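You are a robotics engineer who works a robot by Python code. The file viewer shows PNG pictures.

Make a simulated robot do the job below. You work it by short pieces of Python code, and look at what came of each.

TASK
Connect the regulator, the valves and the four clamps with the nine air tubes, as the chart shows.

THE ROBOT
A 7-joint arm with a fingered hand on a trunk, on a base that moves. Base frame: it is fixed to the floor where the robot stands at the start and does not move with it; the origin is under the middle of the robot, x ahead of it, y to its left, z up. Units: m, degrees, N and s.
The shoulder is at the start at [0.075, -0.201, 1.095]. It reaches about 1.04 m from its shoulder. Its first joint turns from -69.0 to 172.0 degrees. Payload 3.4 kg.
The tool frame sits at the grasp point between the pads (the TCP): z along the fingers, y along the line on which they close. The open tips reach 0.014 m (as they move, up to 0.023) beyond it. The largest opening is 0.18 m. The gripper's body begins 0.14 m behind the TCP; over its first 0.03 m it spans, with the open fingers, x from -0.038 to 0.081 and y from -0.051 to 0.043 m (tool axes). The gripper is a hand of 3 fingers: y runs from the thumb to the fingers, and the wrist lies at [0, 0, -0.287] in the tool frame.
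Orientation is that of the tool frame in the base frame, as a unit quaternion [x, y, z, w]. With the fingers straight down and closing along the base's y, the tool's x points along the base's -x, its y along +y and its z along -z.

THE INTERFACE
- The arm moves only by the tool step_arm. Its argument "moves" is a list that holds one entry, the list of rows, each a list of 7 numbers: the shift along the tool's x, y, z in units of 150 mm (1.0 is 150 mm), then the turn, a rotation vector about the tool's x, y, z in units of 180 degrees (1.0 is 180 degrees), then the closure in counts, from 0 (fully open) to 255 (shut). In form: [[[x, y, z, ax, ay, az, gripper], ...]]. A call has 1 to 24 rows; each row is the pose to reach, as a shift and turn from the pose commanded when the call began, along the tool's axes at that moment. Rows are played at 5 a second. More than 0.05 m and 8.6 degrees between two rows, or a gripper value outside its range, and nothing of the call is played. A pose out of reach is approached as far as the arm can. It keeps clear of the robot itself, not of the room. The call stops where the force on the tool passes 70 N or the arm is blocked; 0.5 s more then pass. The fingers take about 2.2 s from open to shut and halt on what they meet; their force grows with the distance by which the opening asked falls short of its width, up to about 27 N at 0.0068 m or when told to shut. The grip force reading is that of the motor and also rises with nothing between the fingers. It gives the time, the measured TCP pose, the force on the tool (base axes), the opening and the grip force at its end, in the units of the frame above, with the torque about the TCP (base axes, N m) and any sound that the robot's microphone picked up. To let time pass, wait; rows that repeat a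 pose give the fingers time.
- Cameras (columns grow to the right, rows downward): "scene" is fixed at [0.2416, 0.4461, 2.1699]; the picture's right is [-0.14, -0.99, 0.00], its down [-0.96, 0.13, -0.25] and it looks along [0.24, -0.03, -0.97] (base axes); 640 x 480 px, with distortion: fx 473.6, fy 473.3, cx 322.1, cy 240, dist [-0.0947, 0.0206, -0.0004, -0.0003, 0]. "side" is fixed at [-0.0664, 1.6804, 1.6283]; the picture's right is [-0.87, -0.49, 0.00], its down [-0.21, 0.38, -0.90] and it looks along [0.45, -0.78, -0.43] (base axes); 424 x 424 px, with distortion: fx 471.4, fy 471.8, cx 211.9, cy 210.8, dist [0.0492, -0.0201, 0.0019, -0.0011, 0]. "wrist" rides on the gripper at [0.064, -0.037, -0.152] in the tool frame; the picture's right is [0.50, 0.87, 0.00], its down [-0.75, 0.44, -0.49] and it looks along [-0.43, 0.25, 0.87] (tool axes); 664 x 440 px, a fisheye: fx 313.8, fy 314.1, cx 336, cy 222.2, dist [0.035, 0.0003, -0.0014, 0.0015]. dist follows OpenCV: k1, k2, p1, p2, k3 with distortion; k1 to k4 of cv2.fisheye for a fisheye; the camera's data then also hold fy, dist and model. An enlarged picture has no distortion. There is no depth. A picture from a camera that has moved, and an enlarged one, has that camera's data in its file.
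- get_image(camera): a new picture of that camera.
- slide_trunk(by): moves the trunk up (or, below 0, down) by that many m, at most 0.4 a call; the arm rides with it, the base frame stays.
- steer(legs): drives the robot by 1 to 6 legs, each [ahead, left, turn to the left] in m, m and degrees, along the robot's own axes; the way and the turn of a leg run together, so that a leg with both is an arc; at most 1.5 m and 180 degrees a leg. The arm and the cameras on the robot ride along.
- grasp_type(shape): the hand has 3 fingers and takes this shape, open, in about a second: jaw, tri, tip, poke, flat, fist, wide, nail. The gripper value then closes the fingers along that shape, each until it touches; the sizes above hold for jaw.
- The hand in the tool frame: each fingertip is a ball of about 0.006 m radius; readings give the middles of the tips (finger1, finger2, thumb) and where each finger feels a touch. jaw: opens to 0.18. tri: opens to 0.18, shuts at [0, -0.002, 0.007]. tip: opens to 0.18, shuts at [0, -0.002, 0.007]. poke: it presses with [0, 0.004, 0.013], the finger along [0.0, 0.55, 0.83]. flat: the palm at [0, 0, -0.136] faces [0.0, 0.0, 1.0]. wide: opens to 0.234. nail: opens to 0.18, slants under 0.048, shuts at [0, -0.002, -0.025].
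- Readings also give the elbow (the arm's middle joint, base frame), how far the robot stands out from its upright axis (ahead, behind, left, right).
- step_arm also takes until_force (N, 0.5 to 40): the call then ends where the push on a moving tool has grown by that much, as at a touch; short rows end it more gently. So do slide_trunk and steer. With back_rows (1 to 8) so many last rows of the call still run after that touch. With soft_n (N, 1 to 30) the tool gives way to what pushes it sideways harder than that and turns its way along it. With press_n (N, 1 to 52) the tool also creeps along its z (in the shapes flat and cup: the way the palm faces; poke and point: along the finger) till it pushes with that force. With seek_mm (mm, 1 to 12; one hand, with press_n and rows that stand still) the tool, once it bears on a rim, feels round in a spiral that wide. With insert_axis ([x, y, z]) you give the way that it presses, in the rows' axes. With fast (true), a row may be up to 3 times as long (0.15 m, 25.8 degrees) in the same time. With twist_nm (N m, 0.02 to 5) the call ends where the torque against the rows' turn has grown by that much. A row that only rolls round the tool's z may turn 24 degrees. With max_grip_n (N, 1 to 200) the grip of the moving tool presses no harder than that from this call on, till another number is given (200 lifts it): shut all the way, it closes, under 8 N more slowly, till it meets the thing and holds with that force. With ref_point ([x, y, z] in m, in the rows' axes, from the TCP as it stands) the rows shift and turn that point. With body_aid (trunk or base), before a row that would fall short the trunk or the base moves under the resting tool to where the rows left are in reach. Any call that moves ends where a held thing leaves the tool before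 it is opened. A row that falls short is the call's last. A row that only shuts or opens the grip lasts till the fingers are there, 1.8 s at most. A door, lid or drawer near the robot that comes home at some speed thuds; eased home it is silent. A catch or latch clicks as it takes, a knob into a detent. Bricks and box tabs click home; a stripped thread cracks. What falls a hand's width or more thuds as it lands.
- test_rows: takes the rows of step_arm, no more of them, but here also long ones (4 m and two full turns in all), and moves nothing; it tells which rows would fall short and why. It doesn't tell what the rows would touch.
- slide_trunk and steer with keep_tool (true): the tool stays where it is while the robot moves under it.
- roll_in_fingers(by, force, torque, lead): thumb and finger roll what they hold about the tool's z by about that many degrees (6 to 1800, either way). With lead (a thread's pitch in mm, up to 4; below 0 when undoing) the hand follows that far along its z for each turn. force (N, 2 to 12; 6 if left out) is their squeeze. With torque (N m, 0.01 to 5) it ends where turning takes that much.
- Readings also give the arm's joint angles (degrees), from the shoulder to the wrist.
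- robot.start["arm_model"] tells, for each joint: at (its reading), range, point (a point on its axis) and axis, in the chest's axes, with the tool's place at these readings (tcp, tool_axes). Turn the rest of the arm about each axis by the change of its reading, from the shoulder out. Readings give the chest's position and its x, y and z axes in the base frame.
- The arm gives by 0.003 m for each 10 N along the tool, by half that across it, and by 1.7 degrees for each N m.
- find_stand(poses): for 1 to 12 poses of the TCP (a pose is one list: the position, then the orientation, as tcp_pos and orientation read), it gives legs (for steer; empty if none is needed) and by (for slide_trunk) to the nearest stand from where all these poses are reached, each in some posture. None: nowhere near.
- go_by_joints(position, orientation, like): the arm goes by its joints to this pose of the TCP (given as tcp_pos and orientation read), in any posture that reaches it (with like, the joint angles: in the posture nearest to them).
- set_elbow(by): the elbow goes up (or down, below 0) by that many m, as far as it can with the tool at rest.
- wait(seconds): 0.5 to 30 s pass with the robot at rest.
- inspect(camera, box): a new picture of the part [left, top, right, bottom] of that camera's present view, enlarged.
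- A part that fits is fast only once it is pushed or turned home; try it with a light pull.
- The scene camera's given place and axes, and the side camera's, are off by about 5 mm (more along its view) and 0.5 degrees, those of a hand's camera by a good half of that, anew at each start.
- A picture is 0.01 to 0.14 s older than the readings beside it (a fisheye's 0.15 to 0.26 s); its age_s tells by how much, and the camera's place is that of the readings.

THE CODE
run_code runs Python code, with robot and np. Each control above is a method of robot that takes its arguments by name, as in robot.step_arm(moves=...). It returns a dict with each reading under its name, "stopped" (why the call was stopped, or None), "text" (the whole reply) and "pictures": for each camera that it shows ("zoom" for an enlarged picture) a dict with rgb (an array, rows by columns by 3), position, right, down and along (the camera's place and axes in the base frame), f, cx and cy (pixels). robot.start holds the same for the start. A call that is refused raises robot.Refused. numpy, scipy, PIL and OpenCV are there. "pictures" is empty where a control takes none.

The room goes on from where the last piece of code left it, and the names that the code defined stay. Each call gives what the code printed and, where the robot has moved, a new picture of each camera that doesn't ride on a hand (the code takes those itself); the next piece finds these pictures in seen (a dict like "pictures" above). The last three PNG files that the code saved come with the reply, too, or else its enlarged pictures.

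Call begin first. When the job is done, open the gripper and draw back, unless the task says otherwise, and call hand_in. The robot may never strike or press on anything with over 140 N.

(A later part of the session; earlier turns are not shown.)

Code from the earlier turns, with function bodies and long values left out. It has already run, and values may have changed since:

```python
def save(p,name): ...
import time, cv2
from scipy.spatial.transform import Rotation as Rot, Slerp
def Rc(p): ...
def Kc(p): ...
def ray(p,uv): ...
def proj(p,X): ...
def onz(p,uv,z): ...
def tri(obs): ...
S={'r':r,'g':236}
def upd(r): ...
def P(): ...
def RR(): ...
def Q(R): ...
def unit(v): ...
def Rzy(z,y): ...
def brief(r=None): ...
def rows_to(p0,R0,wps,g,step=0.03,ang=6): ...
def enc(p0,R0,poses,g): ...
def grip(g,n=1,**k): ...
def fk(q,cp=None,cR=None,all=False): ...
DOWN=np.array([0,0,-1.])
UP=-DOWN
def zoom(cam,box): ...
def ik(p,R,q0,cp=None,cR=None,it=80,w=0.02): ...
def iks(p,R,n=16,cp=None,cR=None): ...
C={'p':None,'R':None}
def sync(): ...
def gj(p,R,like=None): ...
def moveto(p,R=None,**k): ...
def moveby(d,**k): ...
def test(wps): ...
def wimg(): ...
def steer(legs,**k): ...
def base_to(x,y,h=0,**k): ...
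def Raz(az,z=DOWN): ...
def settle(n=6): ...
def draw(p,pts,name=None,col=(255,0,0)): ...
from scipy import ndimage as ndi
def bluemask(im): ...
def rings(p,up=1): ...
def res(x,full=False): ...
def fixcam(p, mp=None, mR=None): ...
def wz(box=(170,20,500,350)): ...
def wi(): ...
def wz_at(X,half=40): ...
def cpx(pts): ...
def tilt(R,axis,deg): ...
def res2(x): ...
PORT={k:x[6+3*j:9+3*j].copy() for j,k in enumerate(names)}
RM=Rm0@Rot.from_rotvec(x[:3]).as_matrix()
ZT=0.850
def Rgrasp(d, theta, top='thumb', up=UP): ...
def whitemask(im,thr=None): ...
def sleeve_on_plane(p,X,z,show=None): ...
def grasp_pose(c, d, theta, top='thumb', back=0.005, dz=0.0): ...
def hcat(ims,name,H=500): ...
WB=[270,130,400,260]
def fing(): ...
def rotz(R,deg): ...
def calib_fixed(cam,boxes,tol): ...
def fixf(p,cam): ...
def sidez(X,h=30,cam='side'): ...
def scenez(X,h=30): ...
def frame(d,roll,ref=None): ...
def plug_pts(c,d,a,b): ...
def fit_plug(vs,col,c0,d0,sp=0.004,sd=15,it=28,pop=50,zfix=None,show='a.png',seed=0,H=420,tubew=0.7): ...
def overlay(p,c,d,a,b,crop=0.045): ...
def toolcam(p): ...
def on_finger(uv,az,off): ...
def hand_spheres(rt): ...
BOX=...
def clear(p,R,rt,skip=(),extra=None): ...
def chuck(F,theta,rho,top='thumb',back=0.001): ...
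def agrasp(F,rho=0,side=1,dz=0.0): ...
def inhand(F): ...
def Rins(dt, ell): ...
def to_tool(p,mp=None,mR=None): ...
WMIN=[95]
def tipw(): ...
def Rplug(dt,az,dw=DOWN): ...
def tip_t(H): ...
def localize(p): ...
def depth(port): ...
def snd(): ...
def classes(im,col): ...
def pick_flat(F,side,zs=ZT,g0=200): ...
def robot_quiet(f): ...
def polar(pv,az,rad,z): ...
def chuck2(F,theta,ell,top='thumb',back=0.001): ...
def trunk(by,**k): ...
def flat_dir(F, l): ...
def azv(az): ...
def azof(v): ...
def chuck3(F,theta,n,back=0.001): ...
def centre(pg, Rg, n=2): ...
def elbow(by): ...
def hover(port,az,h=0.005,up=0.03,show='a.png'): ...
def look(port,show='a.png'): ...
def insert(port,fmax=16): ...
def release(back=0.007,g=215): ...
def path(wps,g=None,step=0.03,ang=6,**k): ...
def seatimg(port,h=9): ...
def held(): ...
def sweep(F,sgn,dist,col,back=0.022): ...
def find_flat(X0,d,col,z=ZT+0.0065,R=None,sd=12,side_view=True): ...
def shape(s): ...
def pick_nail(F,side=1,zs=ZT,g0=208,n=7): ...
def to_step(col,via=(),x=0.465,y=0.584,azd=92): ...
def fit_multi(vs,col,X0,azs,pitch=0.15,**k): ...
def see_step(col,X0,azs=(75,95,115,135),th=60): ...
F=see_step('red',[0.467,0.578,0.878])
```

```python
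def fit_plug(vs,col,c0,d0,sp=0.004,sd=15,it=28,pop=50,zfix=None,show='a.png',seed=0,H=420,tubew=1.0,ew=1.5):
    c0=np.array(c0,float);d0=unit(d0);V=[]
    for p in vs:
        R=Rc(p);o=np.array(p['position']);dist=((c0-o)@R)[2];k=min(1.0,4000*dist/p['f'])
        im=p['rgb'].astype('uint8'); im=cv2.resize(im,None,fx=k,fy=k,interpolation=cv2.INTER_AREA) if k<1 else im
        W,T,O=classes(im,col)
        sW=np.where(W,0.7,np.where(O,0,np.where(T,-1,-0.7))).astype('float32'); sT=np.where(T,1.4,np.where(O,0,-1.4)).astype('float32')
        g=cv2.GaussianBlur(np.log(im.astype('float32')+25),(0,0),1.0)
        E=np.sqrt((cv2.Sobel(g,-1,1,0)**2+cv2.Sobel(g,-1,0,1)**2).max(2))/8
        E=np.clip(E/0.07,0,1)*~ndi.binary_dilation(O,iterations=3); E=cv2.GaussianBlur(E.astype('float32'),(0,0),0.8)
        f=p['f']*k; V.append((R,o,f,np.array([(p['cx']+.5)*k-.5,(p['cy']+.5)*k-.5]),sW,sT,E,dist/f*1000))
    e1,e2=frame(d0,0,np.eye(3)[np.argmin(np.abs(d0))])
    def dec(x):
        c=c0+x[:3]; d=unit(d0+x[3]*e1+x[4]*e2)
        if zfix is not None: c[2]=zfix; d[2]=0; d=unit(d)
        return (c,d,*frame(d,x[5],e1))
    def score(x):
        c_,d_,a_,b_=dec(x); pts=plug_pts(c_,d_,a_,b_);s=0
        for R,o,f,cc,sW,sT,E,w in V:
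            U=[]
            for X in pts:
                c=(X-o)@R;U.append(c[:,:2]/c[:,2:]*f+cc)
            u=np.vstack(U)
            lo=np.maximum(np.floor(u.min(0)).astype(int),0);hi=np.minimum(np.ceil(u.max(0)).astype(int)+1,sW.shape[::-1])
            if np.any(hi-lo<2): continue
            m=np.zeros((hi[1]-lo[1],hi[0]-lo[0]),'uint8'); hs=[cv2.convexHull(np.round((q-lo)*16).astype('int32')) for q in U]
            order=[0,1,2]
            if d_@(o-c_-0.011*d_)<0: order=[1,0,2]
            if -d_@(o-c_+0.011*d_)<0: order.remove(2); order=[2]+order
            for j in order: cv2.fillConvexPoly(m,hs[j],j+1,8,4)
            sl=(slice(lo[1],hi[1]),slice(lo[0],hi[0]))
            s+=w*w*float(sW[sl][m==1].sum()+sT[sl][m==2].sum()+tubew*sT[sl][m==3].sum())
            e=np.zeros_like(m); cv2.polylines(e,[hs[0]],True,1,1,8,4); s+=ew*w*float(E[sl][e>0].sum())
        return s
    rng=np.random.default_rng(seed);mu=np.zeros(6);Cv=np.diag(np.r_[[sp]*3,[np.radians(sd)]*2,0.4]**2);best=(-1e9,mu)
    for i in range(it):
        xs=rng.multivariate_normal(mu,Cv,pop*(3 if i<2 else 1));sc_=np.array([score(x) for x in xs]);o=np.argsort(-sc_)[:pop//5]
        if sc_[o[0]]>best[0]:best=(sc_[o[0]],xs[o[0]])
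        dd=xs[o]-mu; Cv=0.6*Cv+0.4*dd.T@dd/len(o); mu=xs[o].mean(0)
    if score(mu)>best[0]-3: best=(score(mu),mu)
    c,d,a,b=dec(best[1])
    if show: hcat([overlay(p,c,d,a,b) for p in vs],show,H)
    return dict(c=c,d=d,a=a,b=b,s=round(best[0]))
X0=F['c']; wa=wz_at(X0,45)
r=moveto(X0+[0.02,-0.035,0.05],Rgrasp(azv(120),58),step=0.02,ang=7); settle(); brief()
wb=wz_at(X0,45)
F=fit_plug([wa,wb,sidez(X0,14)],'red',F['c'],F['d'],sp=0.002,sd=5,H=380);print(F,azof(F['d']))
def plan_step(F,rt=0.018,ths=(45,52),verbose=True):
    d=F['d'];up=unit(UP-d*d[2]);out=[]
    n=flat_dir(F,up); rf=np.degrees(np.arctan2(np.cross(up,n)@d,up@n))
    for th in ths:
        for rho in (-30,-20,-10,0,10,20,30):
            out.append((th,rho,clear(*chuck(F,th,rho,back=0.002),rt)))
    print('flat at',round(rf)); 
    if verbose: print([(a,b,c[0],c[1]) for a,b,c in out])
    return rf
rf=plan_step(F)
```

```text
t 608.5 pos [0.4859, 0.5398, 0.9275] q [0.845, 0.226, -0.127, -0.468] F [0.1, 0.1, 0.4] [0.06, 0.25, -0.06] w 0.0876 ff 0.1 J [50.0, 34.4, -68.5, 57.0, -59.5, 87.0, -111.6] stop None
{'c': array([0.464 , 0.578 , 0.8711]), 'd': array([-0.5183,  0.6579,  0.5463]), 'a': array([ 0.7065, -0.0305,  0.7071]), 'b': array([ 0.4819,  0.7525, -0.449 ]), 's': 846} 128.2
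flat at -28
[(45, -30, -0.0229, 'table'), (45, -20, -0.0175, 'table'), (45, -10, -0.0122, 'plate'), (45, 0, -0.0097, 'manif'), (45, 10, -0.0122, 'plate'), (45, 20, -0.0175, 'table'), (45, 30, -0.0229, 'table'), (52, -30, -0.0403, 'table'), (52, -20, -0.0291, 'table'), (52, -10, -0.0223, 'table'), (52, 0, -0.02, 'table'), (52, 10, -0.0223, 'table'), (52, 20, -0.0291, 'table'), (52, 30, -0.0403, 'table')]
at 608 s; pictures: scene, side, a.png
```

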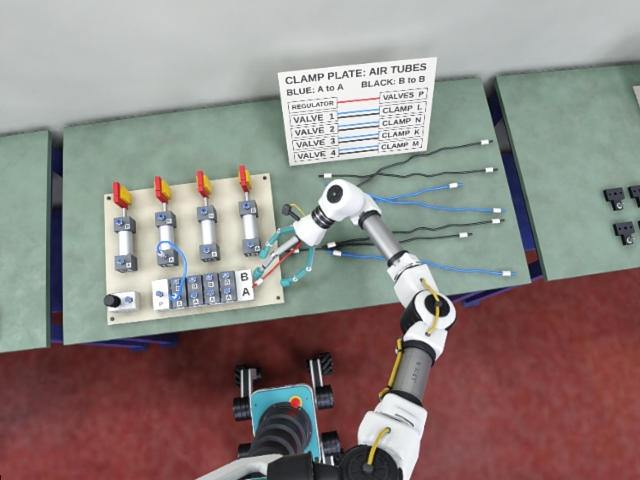

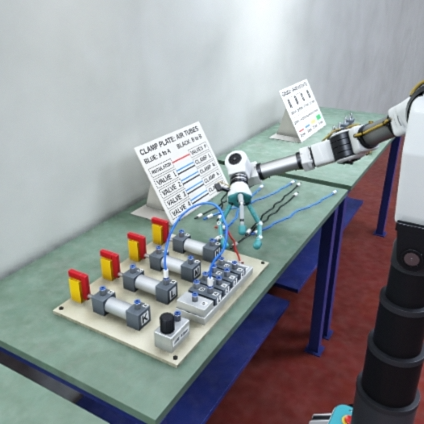

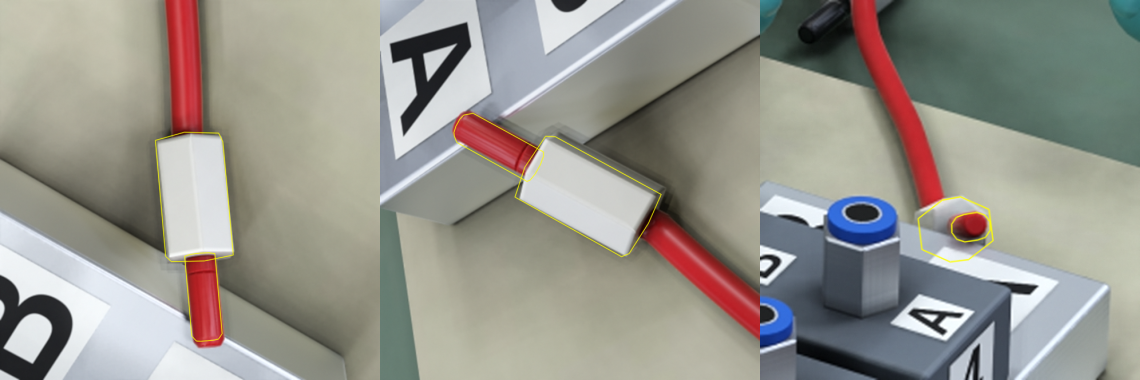

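```python
for i,b in enumerate(BOX):
    if b[0]=='manif': BOX[i]=('manif',[0.418,0.5945,0.85],[0.505,0.875,0.878])
def search_step(F,rt=0.0175,n=4000,seed=0,maxang=56):
    rng=np.random.default_rng(seed);d=F['d'];az0=azof(d);out=[]
    for i in range(n):
        az=az0+rng.uniform(-22,22);ph=rng.uniform(50,76);rho=rng.uniform(-15,15);back=rng.uniform(0.0,0.005);dz=rng.uniform(0,0.002)
        R=Rgrasp(azv(az),ph)@Rot.from_euler('z',rho,degrees=True).as_matrix()
        ang=np.degrees(np.arccos(R[:,2]@d))
        if ang>maxang: continue
        p=F['c']-back*d+[0,0,dz]-0.007*R[:,2]
        c=clear(p,R,rt)
        out.append((min(c[0],0.002)*1000-0.12*ang-0.04*abs(az-az0)-0.03*abs(rho)-dz*400-abs(back-0.002)*200,c,round(ang),round(az),round(ph),round(rho),round(back*1000,1),round(dz*1000,1),p,R))
    out.sort(key=lambda o:-o[0])
    for o in out[:3]: print(o[1:8])
    return out[0][-2:]
F['c'][2]+=0.0008
pg,Rg=search_step(F)
```

```text
((-0.0038, 'plate', 1), 56, 124, 67, 0, 0.2, 1.2)
((-0.0044, 'plate', 1), 50, 122, 73, 0, 0.3, 1.8)
((-0.0047, 'plate', 1), 50, 128, 73, 1, 0.7, 2.0)
at 608 s; pictures: none, as the robot has not moved
```

```python
def grab_step(pg,Rg,g=216):
    pre=pg-0.025*Rg[:,2]+[0,0,0.008]
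    t=test([(pre+[0,0,0.02],Rg),(pre,Rg),(pg,Rg)]).split('\n')[0]
    if 'every row' not in t: print(t); return False
    moveto(pre+[0,0,0.02],Rg,g=g,step=0.015); moveto(pre,Rg,step=0.01); centre(pre,Rg)
    r=moveto(pg,Rg,step=0.003,until_force=3); settle(); fing(); print('off',(P()-pg)*1000)
    i1=wz(WB)
    grip(255,4,max_grip_n=14); fing(); i2=wz(WB)
    moveby(-0.008*unit([*Rg[:2,2],0])+[0,0,0.035],step=0.006); grip(255,3); fing()
    hcat([i1,i2,wz(WB)],'a.png',400)
    return held()
grab_step(pg,Rg)
```

```text
STOP stopped in row 10: the force on the tool changed by as much as was asked; the commanded po [0.4702 0.5692 0.8794] [-0.7, 1.3, 2.4]
w 0.0271 ff 0.1 F [-0.44, 0.64, 3.43] tips [[16.9, 10.3, 7.0], [-16.9, 9.3, 7.1], [-0.6, -20.0, 7.1]] ['touch: [[0.0396, 0.0287, -0.0188], [-0.0404, 0.0289, -0.0188], -]']
off [ 2.5407 -3.3195  4.0552]
w 0.0051 ff 13.2 F [0.04, -0.34, 0.93] tips [[9.6, 2.1, 6.5], [-9.0, 4.0, 7.2], [-0.5, -1.5, 4.8]] ['touch: [[0.0064, 0.0045, 0.0114], [-0.0055, 0.0068, 0.0121], [0.0007, -0.0007, 0.0099]]']
w 0.0052 ff 14.2 F [0.26, 0.25, 0.15] tips [[8.8, 1.4, 7.2], [-9.4, 2.4, 6.8], [-0.4, -0.9, 4.1]] ['touch: [[0.0063, 0.0043, 0.012], [-0.006, 0.005, 0.0119], [-0.0003, -0.0006, 0.0091]]']
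at 619 s; pictures: scene, side, a.png
```

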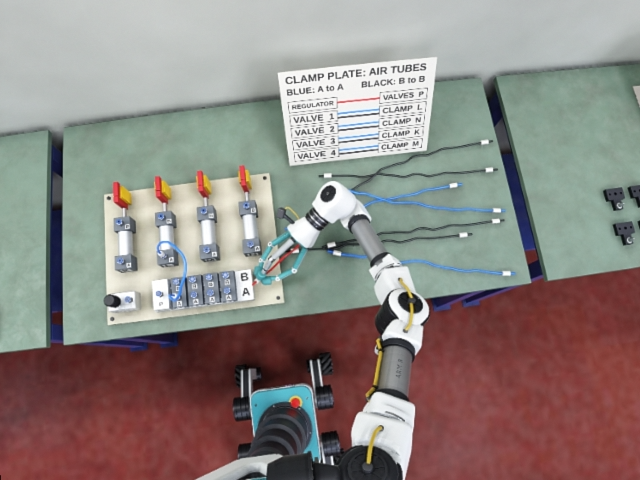

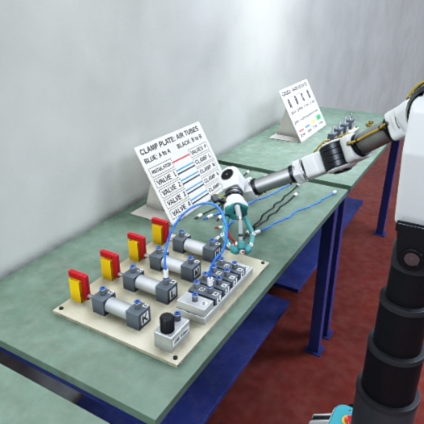

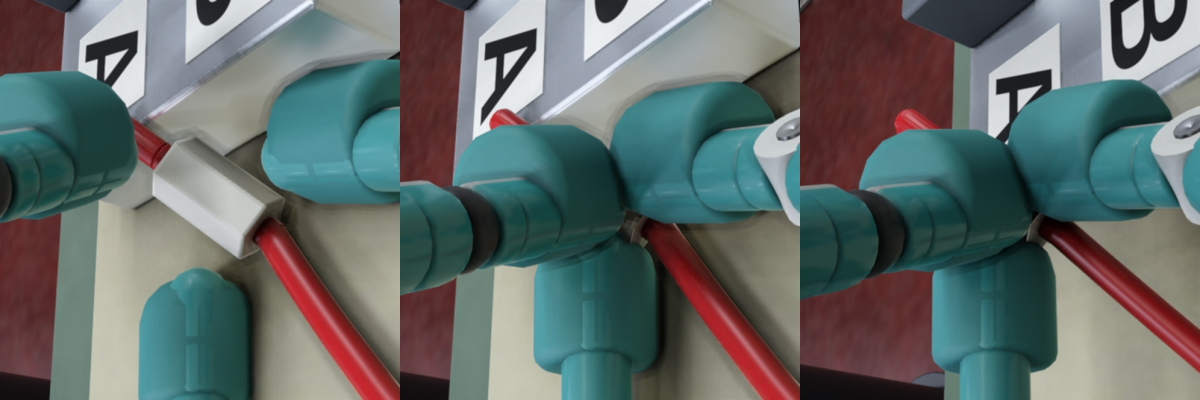

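```python
R2=Rgrasp(azv(158),48)
print(test([([0.42,0.53,0.895],Rgrasp(azv(140),55)),([0.315,0.50,0.875],R2)]))
r=path([([0.42,0.53,0.90],Rgrasp(azv(140),55)),([0.318,0.50,0.876],R2)],step=0.012,ang=4); fing()
if S['r']['finger_force']>3:
    r=moveby([0,0,-0.008],step=0.003,until_force=2)
    r=grip(205,2)
r=moveby([0.0,0,0.05],step=0.01); r=grip(140,1); r=upd(robot.wait(seconds=1.5))
X0=np.array([0.315,0.50,0.845])
hcat([wi(),sidez(X0,35)],'b.png',440)
```

```text
every row is in reach
fingertips at the last pose, as now bent (base frame): [[0.315, 0.509, 0.869], [0.309, 0.492, 0.869], [0.312, 0.501, 0.874]]
w 0.0051 ff 13.8 F [-0.2, 0.6, -0.1] tips [[8.8, 1.4, 7.2], [-9.4, 2.4, 6.8], [-0.4, -0.9, 4.1]] ['touch: [[0.006, 0.0043, 0.0118], [-0.0054, 0.0049, 0.0118], [-0.0004, 0.0003, 0.0094]]']
at 630 s; pictures: scene, side, b.png
```

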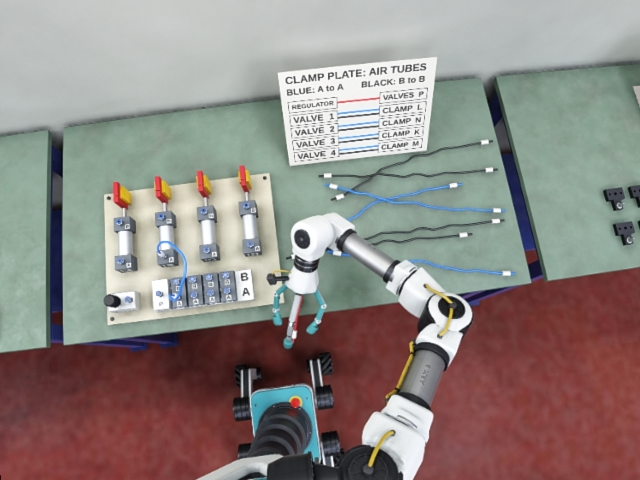

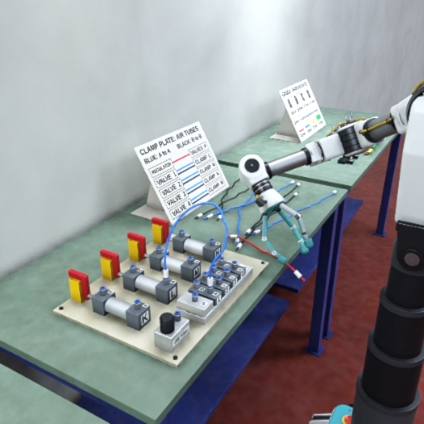

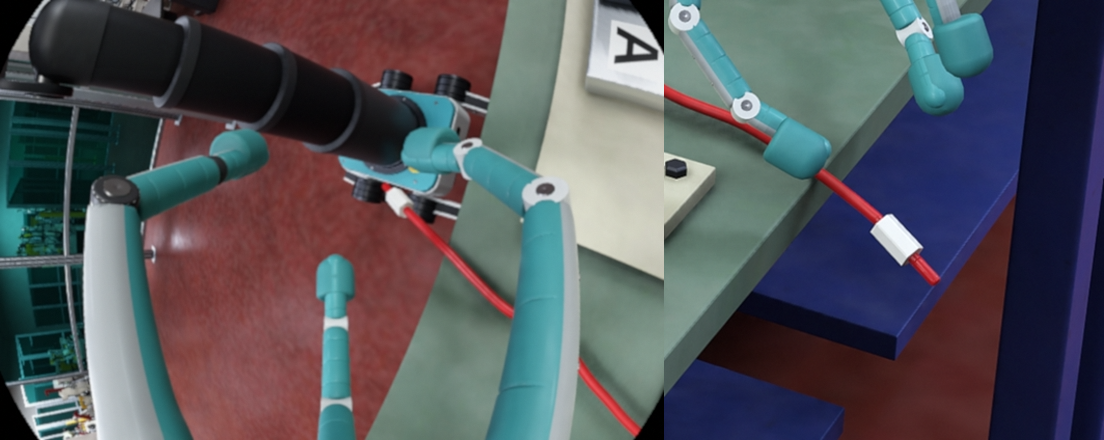

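```python
def blob_near(p,u0,amin=60):
    m=ndi.binary_opening(whitemask(p['rgb'],150),iterations=1); lab,n=ndi.label(m); best=None
    for i in range(1,n+1):
        y,x=np.nonzero(lab==i)
        if len(x)<amin: continue
        dd=np.hypot(x.mean()-u0[0],y.mean()-u0[1])
        if best is None or dd<best[0]: best=(dd,x.mean(),y.mean())
    return best[1:]
s=sidez(X0,35); X1,e=tri([(s,((897-664)*424/440,240*424/440)),(wi(),(398,202))]); print(X1,e)
WMIN[0]=70
F=fit_plug([wz_at(X1,40),sidez(X1,14)],'red',X1,azv(160)+[0,0,-0.3],sp=0.002,sd=8,H=380);print(F,azof(F['d']))
# finger model: second joints are thicker than thought
def hand_spheres(rt):
    out=[]
    for az in (30,150,-90):
        e=np.array([np.cos(np.radians(az)),np.sin(np.radians(az)),0]);ez=np.array([0,0,1.])
        tip=e*rt+ez*0.007; j2=e*(0.0395+(rt-0.012)*0.62)-ez*0.020; kn=e*(0.056+(rt-0.012)*0.3)-ez*0.070; ba=e*0.036-ez*0.14
        out.append([*tip,0.0072]); out.append([*(e*(rt+0.008)-ez*0.002),0.008])
        out.append([*(j2*0.65+tip*0.35),0.009])
        for t in np.linspace(0,1,6): out.append([*(j2+(kn-j2)*t),0.010])
        for t in np.linspace(0.15,1,6): out.append([*(kn+(ba-kn)*t),0.010])
    out+= [[0,0,-0.17,0.05],[0,0,-0.22,0.045],[0,0,-0.287,0.065],[0.066,-0.038,-0.165,0.025]]
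    return np.array(out)
def plan_edge(F,ths=(45,50,55,60,66),rt=0.02):
    d=F['d'];up=unit(UP-d*d[2]); n=flat_dir(F,up); rf=np.degrees(np.arctan2(np.cross(up,n)@d,up@n)); print('flat at',round(rf))
    for th in ths: print(th,[(round(rho),clear(*chuck(F,th,rho),rt)[0]) for rho in (rf-60,rf-30,rf-15,rf,rf+15,rf+30,rf+60)])
    return rf
rf=plan_edge(F)
```

```text
[0.31   0.5012 0.8382] [0.00030743497714842997, 0.0003074349771482507]
{'c': array([0.3111, 0.5013, 0.838 ]), 'd': array([-0.8625,  0.2758, -0.4242]), 'a': array([-0.4943, -0.2803,  0.8228]), 'b': array([0.1081, 0.9194, 0.3782]), 's': 688} 162.3
flat at -25
45 [(-85, -0.0235), (-55, -0.0142), (-40, -0.0055), (-25, 0.005), (-10, 0.0043), (5, -0.0056), (35, -0.0178)]
50 [(-85, -0.0243), (-55, -0.0164), (-40, -0.01), (-25, 0.0008), (-10, 0.0012), (5, -0.0081), (35, -0.0203)]
55 [(-85, -0.0249), (-55, -0.02), (-40, -0.0138), (-25, -0.0032), (-10, -0.0018), (5, -0.0091), (35, -0.0222)]
60 [(-85, -0.0249), (-55, -0.0232), (-40, -0.0171), (-25, -0.0077), (-10, -0.0047), (5, -0.0099), (35, -0.0228)]
66 [(-85, -0.025), (-55, -0.0246), (-40, -0.0207), (-25, -0.013), (-10, -0.0071), (5, -0.0125), (35, -0.0245)]
at 630 s; pictures: a.png
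```

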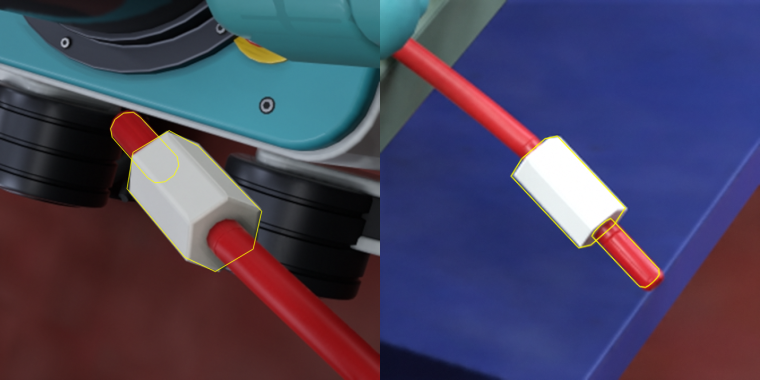

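```python
def grab_free(pg,Rg,lift=(0,0,0.04),g=205,n=14):
    pre=pg-0.025*Rg[:,2]
    t=test([(pre-0.03*Rg[:,2],Rg),(pg,Rg)]).split('\n')[0]
    if 'every row' not in t: print(t); return False
    moveto(pre-0.03*Rg[:,2],Rg,step=0.015); moveto(pre,Rg,g=g,step=0.01); centre(pre,Rg)
    moveto(pg+0.008*(-Rg[:,2]),Rg,step=0.004,until_force=3); grip(216,1)
    r=moveto(pg,Rg,step=0.003,until_force=3); settle(); fing(); print('off',(P()-pg)*1000)
    i1=wz(WB)
    grip(255,4,max_grip_n=n); fing(); i2=wz(WB)
    moveby(lift,step=0.008); grip(255,3); fing()
    hcat([i1,i2,wz(WB)],'a.png',380)
    return held()
pg,Rg=chuck(F,48,-20,back=0.001); print(clear(pg,Rg,0.02),Rg[:,2])
grab_free(pg,Rg)
```

```text
(0.0053, 'table', 20) [-0.3172  0.3417 -0.8846]
w 0.0273 ff 0.1 F [-0.05, -0.38, 0.15] tips [[17.0, 10.6, 6.7], [-17.8, 10.3, 7.9], [-0.6, -19.8, 6.6]] []
off [-0.3431 -0.1056  0.7988]
w 0.0135 ff 14.2 F [0.29, -0.19, 0.03] tips [[8.7, 4.9, 6.6], [-9.4, 5.6, 6.3], [-0.5, -10.6, 5.8]] ['touch: [[0.0063, 0.0027, 0.0047], [-0.0059, 0.0035, 0.0061], [0.0002, -0.0069, 0.0065]]']
w 0.0132 ff 13.8 F [-0.14, 0.31, -0.39] tips [[8.7, 4.9, 6.6], [-9.1, 6.1, 6.9], [-0.5, -10.6, 5.8]] ['touch: [[0.0058, 0.0029, 0.0065], [-0.0058, 0.0041, 0.006], [0.0005, -0.0071, 0.008]]']
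at 641 s; pictures: scene, side, a.png
```

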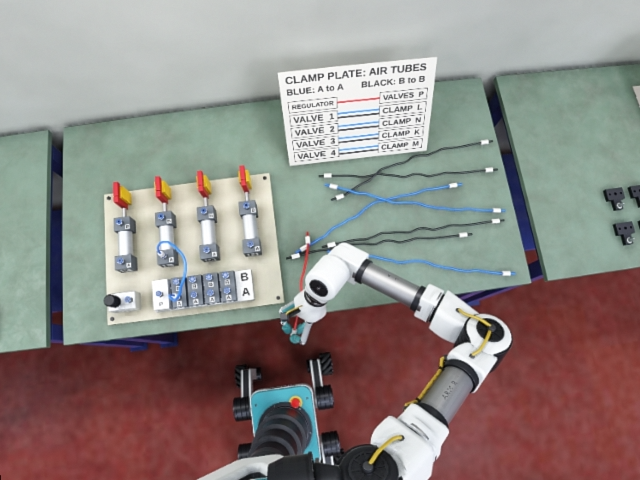

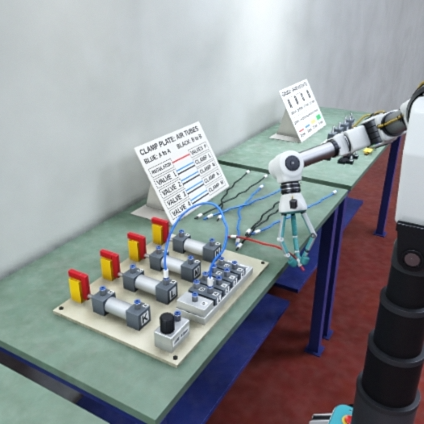

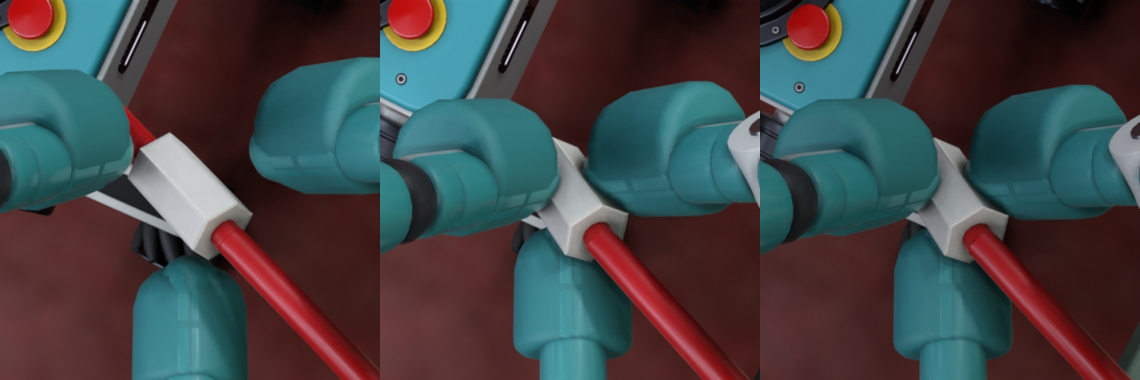

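```python
ims=[]
r=grip(255,6,max_grip_n=20); fing(); ims.append(wz(WB))
r=moveto([0.33,0.52,0.97],Raz(-40),step=0.012,ang=4); fing(); ims.append(wz(WB))
r=grip(255,8); fing(); ims.append(wz(WB))
r=grip(255,3,max_grip_n=14); fing(); ims.append(wz(WB)); brief()
hcat(ims,'a.png',330)
```

```text
w 0.0134 ff 19.3 F [0.25, -0.03, -0.44] tips [[7.9, 5.2, 5.4], [-9.0, 4.8, 7.3], [0.7, -9.5, 5.0]] ['touch: [[0.0057, 0.0033, 0.0061], [-0.0064, 0.0034, 0.0061], [0.0003, -0.0058, 0.006]]']
w 0.0123 ff 20.2 F [-0.2, -0.2, 0.2] tips [[8.3, 6.2, 6.3], [-9.3, 6.1, 6.5], [0.7, -9.5, 5.0]] ['touch: [[0.0054, 0.005, 0.0056], [-0.0062, 0.0053, 0.0064], [-0.0001, -0.0059, 0.0065]]']
w 0.0123 ff 20.1 F [-0.01, -0.07, -0.14] tips [[8.3, 6.2, 6.3], [-7.1, 6.5, 7.0], [0.2, -8.4, 5.3]] ['touch: [[0.0049, 0.0056, 0.0068], [-0.0056, 0.0051, 0.0064], [-0.001, -0.0047, 0.0053]]']
w 0.0123 ff 14.9 F [0.2, -0.18, 0.05] tips [[8.3, 6.2, 6.3], [-7.1, 6.5, 7.0], [-0.2, -9.2, 5.8]] ['touch: [[0.0053, 0.0044, 0.006], [-0.0048, 0.0047, 0.0065], [0.0002, -0.0055, 0.0069]]']
t 648.4 pos [0.3313, 0.5199, 0.9708] q [0.907, 0.422, -0.002, -0.003] F [-0.3, -0.7, -0.2] [0.2, -0.18, 0.05] w 0.0123 ff 14.9 J [60.4, 40.6, -75.0, 123.4, -111.2, 97.8, -61.7] stop None
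    ['touch: [[0.0053, 0.0044, 0.006], [-0.0048, 0.0047, 0.0065], [0.0002, -0.0055, 0.0069]]']
at 649 s; pictures: scene, side, a.png
```

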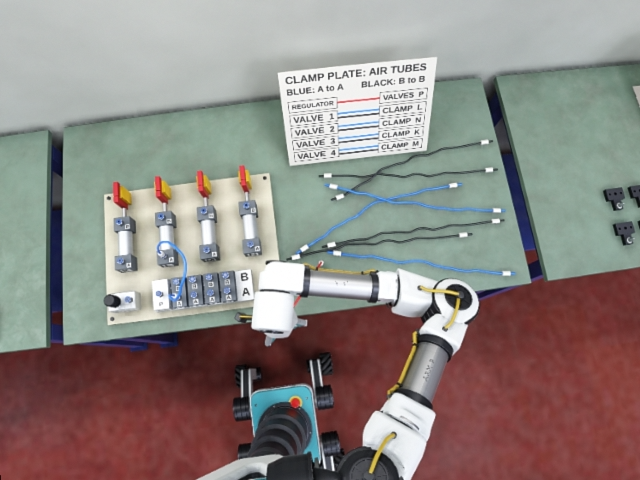

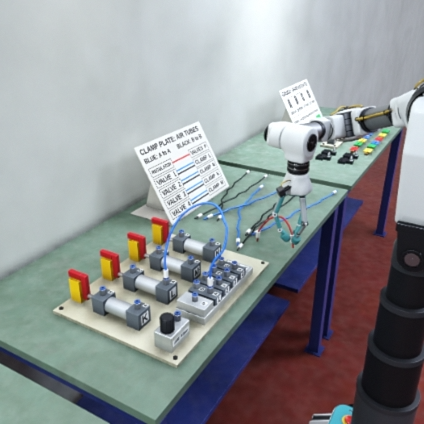

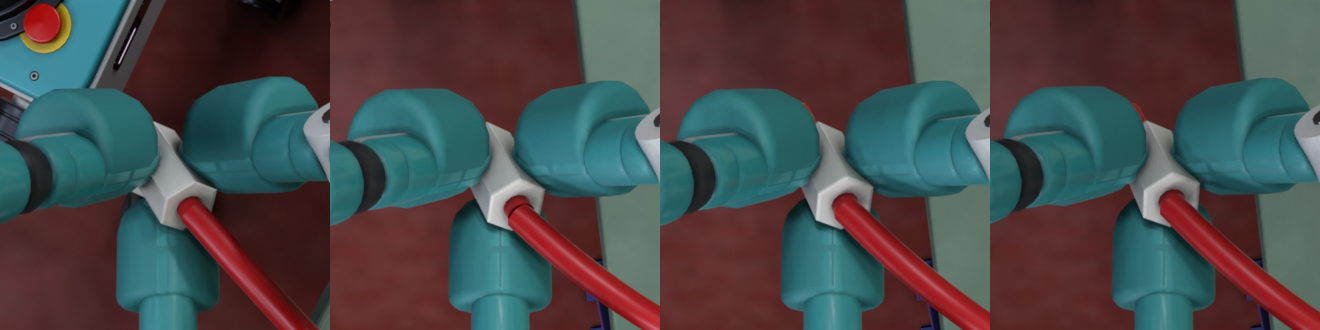

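```python
r=moveto([0.31,0.54,1.03],Raz(-90),step=0.012,ang=4,max_grip_n=18); fing()
r=base_to(-0.03,1.0); settle(12); sync(); fing(); brief()
def measure(col,poses,h0=None,show='a.png'):
    v=[]
    for pos,az in poses:
        moveto(pos,Raz(az),step=0.015,ang=6); settle()
        v+=[to_tool(wz(WB)),to_tool(sidez(tipw(),16))]
    WMIN[0]=55 if col!='black' else 75
    G=fit_plug(v,col,[0,0.0,0.008],[0,-0.15,1],sp=0.0015,sd=6,H=330,show=show,tubew=0.5)
    print('c',G['c']*1000,'d',G['d'],'tilt',round(np.degrees(np.arccos(G['d'][2]))),'tip',tip_t(G)*1000); fing()
    return G
r=grip(255,3,max_grip_n=14)
H=measure('red',[([0.33,0.92,1.0],-115),([0.36,0.93,1.0],-185)])
```

```text
w 0.0132 ff 17.7 F [0.1, -0.2, 0.5] tips [[7.3, 3.9, 5.5], [-7.9, 4.2, 6.1], [0.1, -11.5, 5.5]] ['touch: [[0.0043, 0.003, 0.0056], [-0.0051, 0.0029, 0.0055], [0.0003, -0.008, 0.0061]]']
w 0.0131 ff 18.3 F [-0.34, 0.24, 0.11] tips [[7.6, 4.2, 6.1], [-7.9, 4.2, 6.1], [0.1, -11.5, 5.5]] ['touch: [[0.0044, 0.0024, 0.0057], [-0.0053, 0.0021, 0.0061], [0.0002, -0.0079, 0.0058]]']
t 658.8 pos [0.2808, 0.9378, 1.0316] q [1.0, -0.002, -0.004, 0.001] F [0.8, 0.1, -0.4] [-0.34, 0.24, 0.11] w 0.0131 ff 18.3 J [69.4, 36.6, -76.4, 127.1, -102.6, 100.9, -2.9] stop None
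    ['touch: [[0.0044, 0.0024, 0.0057], [-0.0053, 0.0021, 0.0061], [0.0002, -0.0079, 0.0058]]']
c [-0.636  -2.1224  6.5689] d [-0.0741 -0.2179  0.9732] tilt 13 tip [-2.6373 -8.0057 32.8441]
w 0.0131 ff 14.1 F [0.1, 0.15, 0.03] tips [[8.2, 3.5, 6.5], [-7.9, 4.2, 6.1], [0.1, -11.5, 5.5]] ['touch: [[0.0054, 0.0021, 0.0065], [-0.0051, 0.0023, 0.0056], [-0.0003, -0.0069, 0.0062]]']
at 666 s; pictures: scene, side, a.png
```

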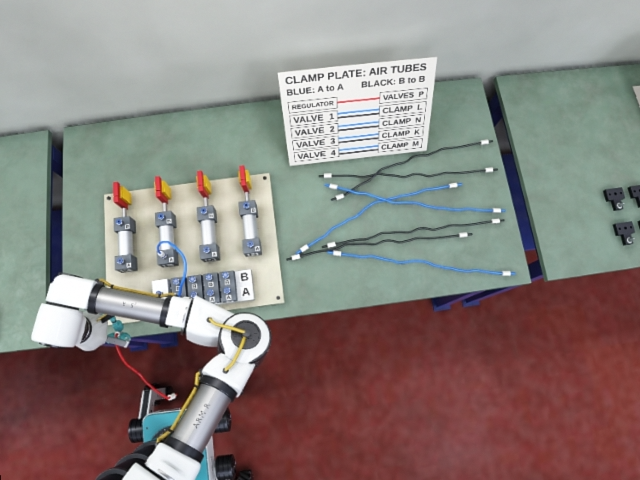

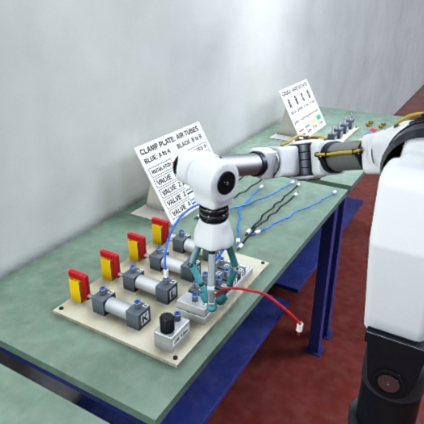

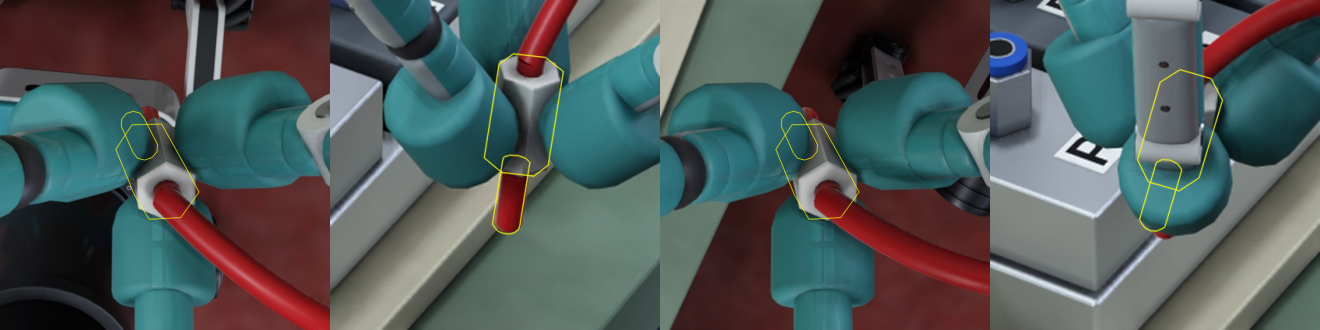

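```python
import inspect as _i
def fit_plug(vs,col,c0,d0,sp=0.004,sd=15,it=28,pop=50,zfix=None,show='a.png',seed=0,H=420,tubew=1.0,ew=1.5,stubw=1.0,tl=0.010,prior=None,crop=0.045):
    c0=np.array(c0,float);d0=unit(d0);V=[]
    for p in vs:
        R=Rc(p);o=np.array(p['position']);dist=((c0-o)@R)[2];k=min(1.0,4000*dist/p['f'])
        im=p['rgb'].astype('uint8'); im=cv2.resize(im,None,fx=k,fy=k,interpolation=cv2.INTER_AREA) if k<1 else im
        W,T,O=classes(im,col)
        sW=np.where(W,0.7,np.where(O,0,np.where(T,-1,-0.7))).astype('float32'); sT=np.where(T,1.4,np.where(O,0,np.where(W,-0.7,-1.4))).astype('float32')
        g=cv2.GaussianBlur(np.log(im.astype('float32')+25),(0,0),1.0)
        E=np.sqrt((cv2.Sobel(g,-1,1,0)**2+cv2.Sobel(g,-1,0,1)**2).max(2))/8
        E=np.clip(E/0.07,0,1)*~ndi.binary_dilation(O,iterations=3); E=cv2.GaussianBlur(E.astype('float32'),(0,0),0.8)
        f=p['f']*k; V.append((R,o,f,np.array([(p['cx']+.5)*k-.5,(p['cy']+.5)*k-.5]),sW,sT,E,dist/f*1000))
    e1,e2=frame(d0,0,np.eye(3)[np.argmin(np.abs(d0))])
    def dec(x):
        c=c0+x[:3]; d=unit(d0+x[3]*e1+x[4]*e2)
        if zfix is not None: c[2]=zfix; d[2]=0; d=unit(d)
        return (c,d,*frame(d,x[5],e1))
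    def score(x):
        c_,d_,a_,b_=dec(x); pts=plug_pts(c_,d_,a_,b_);s=0 if prior is None else prior(c_,d_)
        pts[2][10:]+=(0.010-tl)*d_
        for R,o,f,cc,sW,sT,E,w in V:
            U=[]
            for X in pts:
                c=(X-o)@R;U.append(c[:,:2]/c[:,2:]*f+cc)
            u=np.vstack(U)
            lo=np.maximum(np.floor(u.min(0)).astype(int),0);hi=np.minimum(np.ceil(u.max(0)).astype(int)+1,sW.shape[::-1])
            if np.any(hi-lo<2): continue
            m=np.zeros((hi[1]-lo[1],hi[0]-lo[0]),'uint8'); hs=[cv2.convexHull(np.round((q-lo)*16).astype('int32')) for q in U]
            order=[0,1,2]
            if d_@(o-c_-0.011*d_)<0: order=[1,0,2]
            if -d_@(o-c_+0.011*d_)<0: order.remove(2); order=[2]+order
            for j in order: cv2.fillConvexPoly(m,hs[j],j+1,8,4)
            sl=(slice(lo[1],hi[1]),slice(lo[0],hi[0]))
            s+=w*w*float(sW[sl][m==1].sum()+stubw*sT[sl][m==2].sum()+tubew*sT[sl][m==3].sum())
            e=np.zeros_like(m); cv2.polylines(e,[hs[0]],True,1,1,8,4); s+=ew*w*float(E[sl][e>0].sum())
        return s
    rng=np.random.default_rng(seed);mu=np.zeros(6);Cv=np.diag(np.r_[[sp]*3,[np.radians(sd)]*2,0.4]**2);best=(-1e9,mu)
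    for i in range(it):
        xs=rng.multivariate_normal(mu,Cv,pop*(3 if i<2 else 1));sc_=np.array([score(x) for x in xs]);o=np.argsort(-sc_)[:pop//5]
        if sc_[o[0]]>best[0]:best=(sc_[o[0]],xs[o[0]])
        dd=xs[o]-mu; Cv=0.6*Cv+0.4*dd.T@dd/len(o); mu=xs[o].mean(0)
    if score(mu)>best[0]-3: best=(score(mu),mu)
    c,d,a,b=dec(best[1])
    if show: hcat([overlay(p,c,d,a,b,crop) for p in vs],show,H)
    return dict(c=c,d=d,a=a,b=b,s=round(best[0]))
def touches():
    l=[l for l in S['r']['text'].split('\n') if l.startswith('touch')]
    if not l: return None
    t=eval(l[0][6:].replace('-,','None,').replace('-]','None]'))
    return np.array(t) if all(x is not None for x in t) else None
def fit_hand(v,col,tt,show='a.png',HH=330):
    WMIN[0]=50 if col!='black' else 75
    m=np.mean(tt,0) if len(tt) else np.array([0,0,0.006])
    def prior(c,d):
        e=c+d*(m[2]-c[2])/d[2]-m
        return -12*(np.linalg.norm(e[:2])*1000)**2
    best=max([fit_plug(v,col,[m[0],m[1],0.008],[0,-t,1],sp=0.0015,sd=5,show=None,tubew=1,stubw=3,tl=0.005,prior=prior,seed=i,it=30) for i,t in enumerate((0,0.15,0.35))],key=lambda g:g['s'])
    G=best
    if show: hcat([overlay(p,G['c'],G['d'],G['a'],G['b'],0.03) for p in v],show,HH)
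    print('c',G['c']*1000,'d',G['d'],'tilt',round(np.degrees(np.arccos(G['d'][2]))),'tip',tip_t(G)*1000,'contacts',m*1000)
    return G
def measure(col,poses,show='a.png'):
    v=[];tt=[]
    for pos,az in poses:
        moveto(pos,Raz(az),step=0.015,ang=6); settle()
        t=touches()
        if t is not None: tt.append(t.mean(0))
        v+=[to_tool(wz(WB)),to_tool(sidez(tipw(),16))]
    S['v']=v; G=fit_hand(v,col,tt,show); fing()
    return G
H=measure('red',[([0.36,0.93,1.0],-100),([0.37,0.93,1.0],-150)])
```

```text
c [-0.2403 -1.0827  7.9639] d [-0.0092 -0.1805  0.9835] tilt 10 tip [-0.4881 -5.9563 34.5192] contacts [ 0.2  -0.45  6.2 ]
w 0.0127 ff 14.3 F [-0.35, -0.05, 0.14] tips [[8.2, 3.5, 6.5], [-7.8, 4.0, 6.6], [0.1, -11.5, 5.5]] ['touch: [[0.0048, 0.0027, 0.0058], [-0.0046, 0.0036, 0.0057], [0.0001, -0.0074, 0.0068]]']
at 676 s; pictures: scene, side, a.png
```

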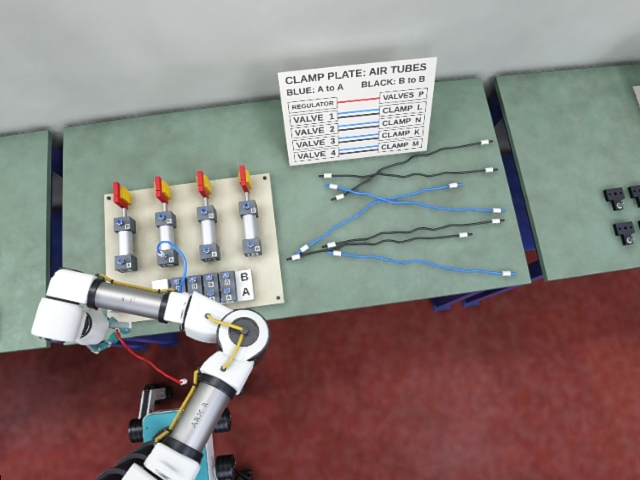

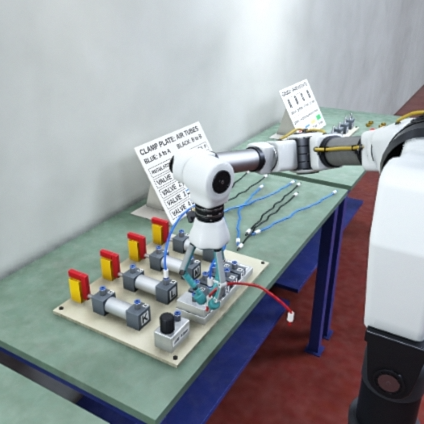

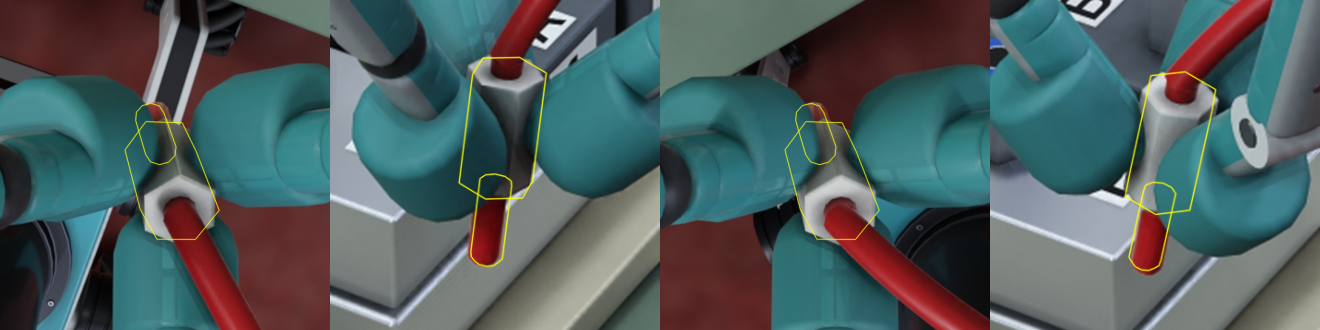

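```python
port='R'
for az in (-165,-158,-153,-148,-140):
    Ri=Rplug(H['d'],az); ph=PORT[port]-[0,0,0.016]-Ri@tip_t(H); print(az,clear(ph,Ri,0.012,skip=('fR',)),clear(ph,Ri,0.019,skip=('fR',)))
a,b=hover(port,-155)
```

```text
-165 (0.0048, 'knob', 16) (0.0022, 'knob', 16)
-158 (0.0062, 'knob', 16) (0.0042, 'knob', 16)
-153 (0.0074, 'knob', 16) (0.0052, 'knob', 31)
-148 (0.0053, 'knob', 32) (0.0029, 'knob', 31)
-140 (0.0024, 'knob', 32) (-0.0007, 'knob', 31)
clear (0.0062, 'knob', 16)
seen 3 offset [ 1.6296  0.5232 -0.4808] [ 1.0415  0.5852 -0.6499]
w 0.0123 ff 13.4 F [0.06, -0.25, -0.01] tips [[8.2, 3.5, 6.5], [-7.8, 4.0, 6.6], [0.1, -11.5, 5.5]] ['touch: [[0.0048, 0.003, 0.0054], [-0.0051, 0.0028, 0.0065], [-0.0003, -0.0071, 0.0065]]']
at 685 s; pictures: scene, side, a.png
```

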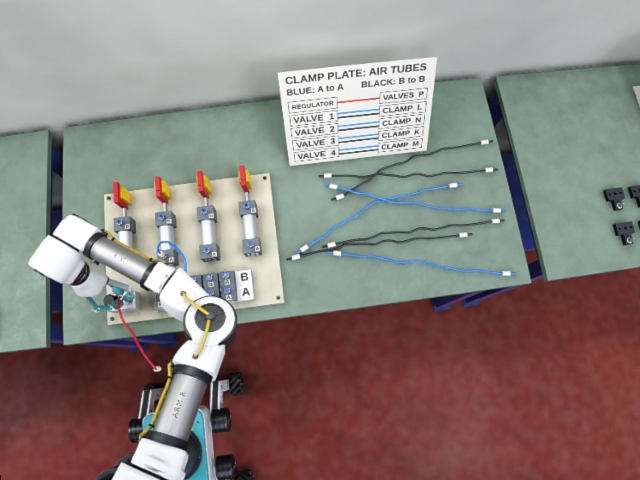

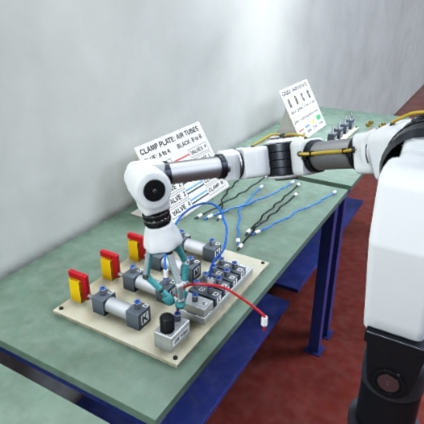

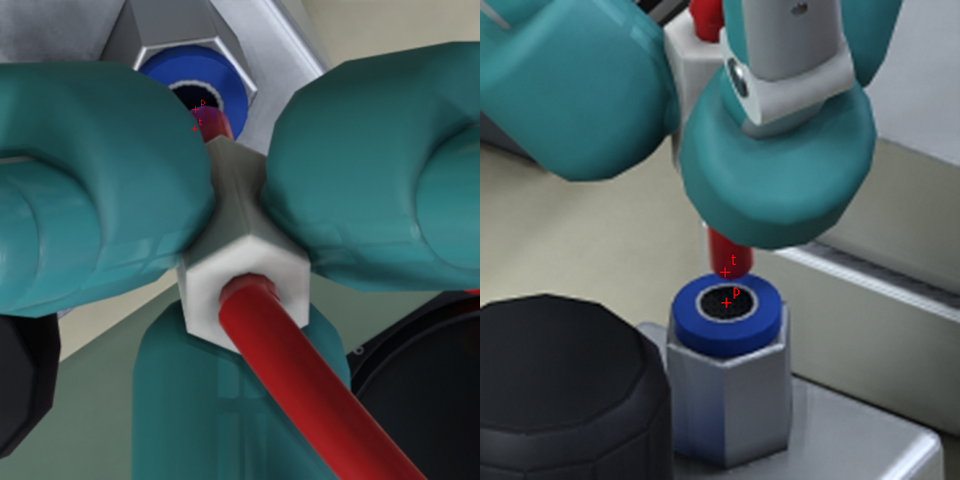

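```python
def nudge(mm_right=0,mm_up=0):
    # the stub's tip really lies so far right / up in the wrist picture from the estimate
    e=(mm_right*unit([RM[0,0],RM[1,0],0])-mm_up*unit([RM[0,1],RM[1,1],0]))/1000
    H['c']=H['c']+e; w=C['R']@e; moveby([-w[0],-w[1],0],step=0.002); settle()
nudge(1.2)
ok=insert(port); fing()
if ok:
    release(g=220)
    r=moveby([0,0,0.025],step=0.006,until_force=3)
    s=seatimg(port)
    r=moveby([0.008,0.004,0.03],g=185,step=0.008,until_force=3)
    r=moveby([0.02,0.01,0.07],g=150,step=0.01,until_force=3); r=upd(robot.wait(seconds=2))
    hcat([seatimg(port),wi()],'a.png',440)
```

```text
(2.5, np.float64(1.6), [-0.2, -0.3, 1.1], 0.0123)
(5, np.float64(4.2), [-0.4, 0.1, 2.7], 0.0124)
(10, np.float64(7.7), [-1.1, -0.3, 5.0], 0.0123)
(15, np.float64(10.6), [-1.4, -1.1, 10.7], 0.0123)
(19, np.float64(16.2), [-1.3, -0.8, 8.2], 0.0124)
(21, np.float64(16.4), [-1.2, -1.6, 11.2], 0.0127)
(22.5, np.float64(16.1), [-1.2, -1.3, 13.4], 0.0134)
(24, np.float64(16.4), [-0.9, -1.3, 15.9], 0.0139)
(25.5, np.float64(17.7), [-0.8, -1.5, 18.5], 0.0136)
w 0.0136 ff 14.1 F [-0.85, -1.49, 18.47] tips [[7.9, 6.2, 5.2], [-6.9, 5.9, 6.4], [0.3, -8.6, 4.9]] ['touch: [[0.0052, 0.0042, 0.0053], [-0.0048, 0.0041, 0.0054], [0.0003, -0.0059, 0.0059]]']
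released at [-0.76, 0.59, 5.83]
w 0.0243 ff 0.1 F [-0.35, -0.22, 0.64] tips [[15.3, 9.7, 7.1], [-16.3, 9.2, 7.6], [0.1, -18.3, 6.9]] []
at 716 s; pictures: scene, side, a.png
```

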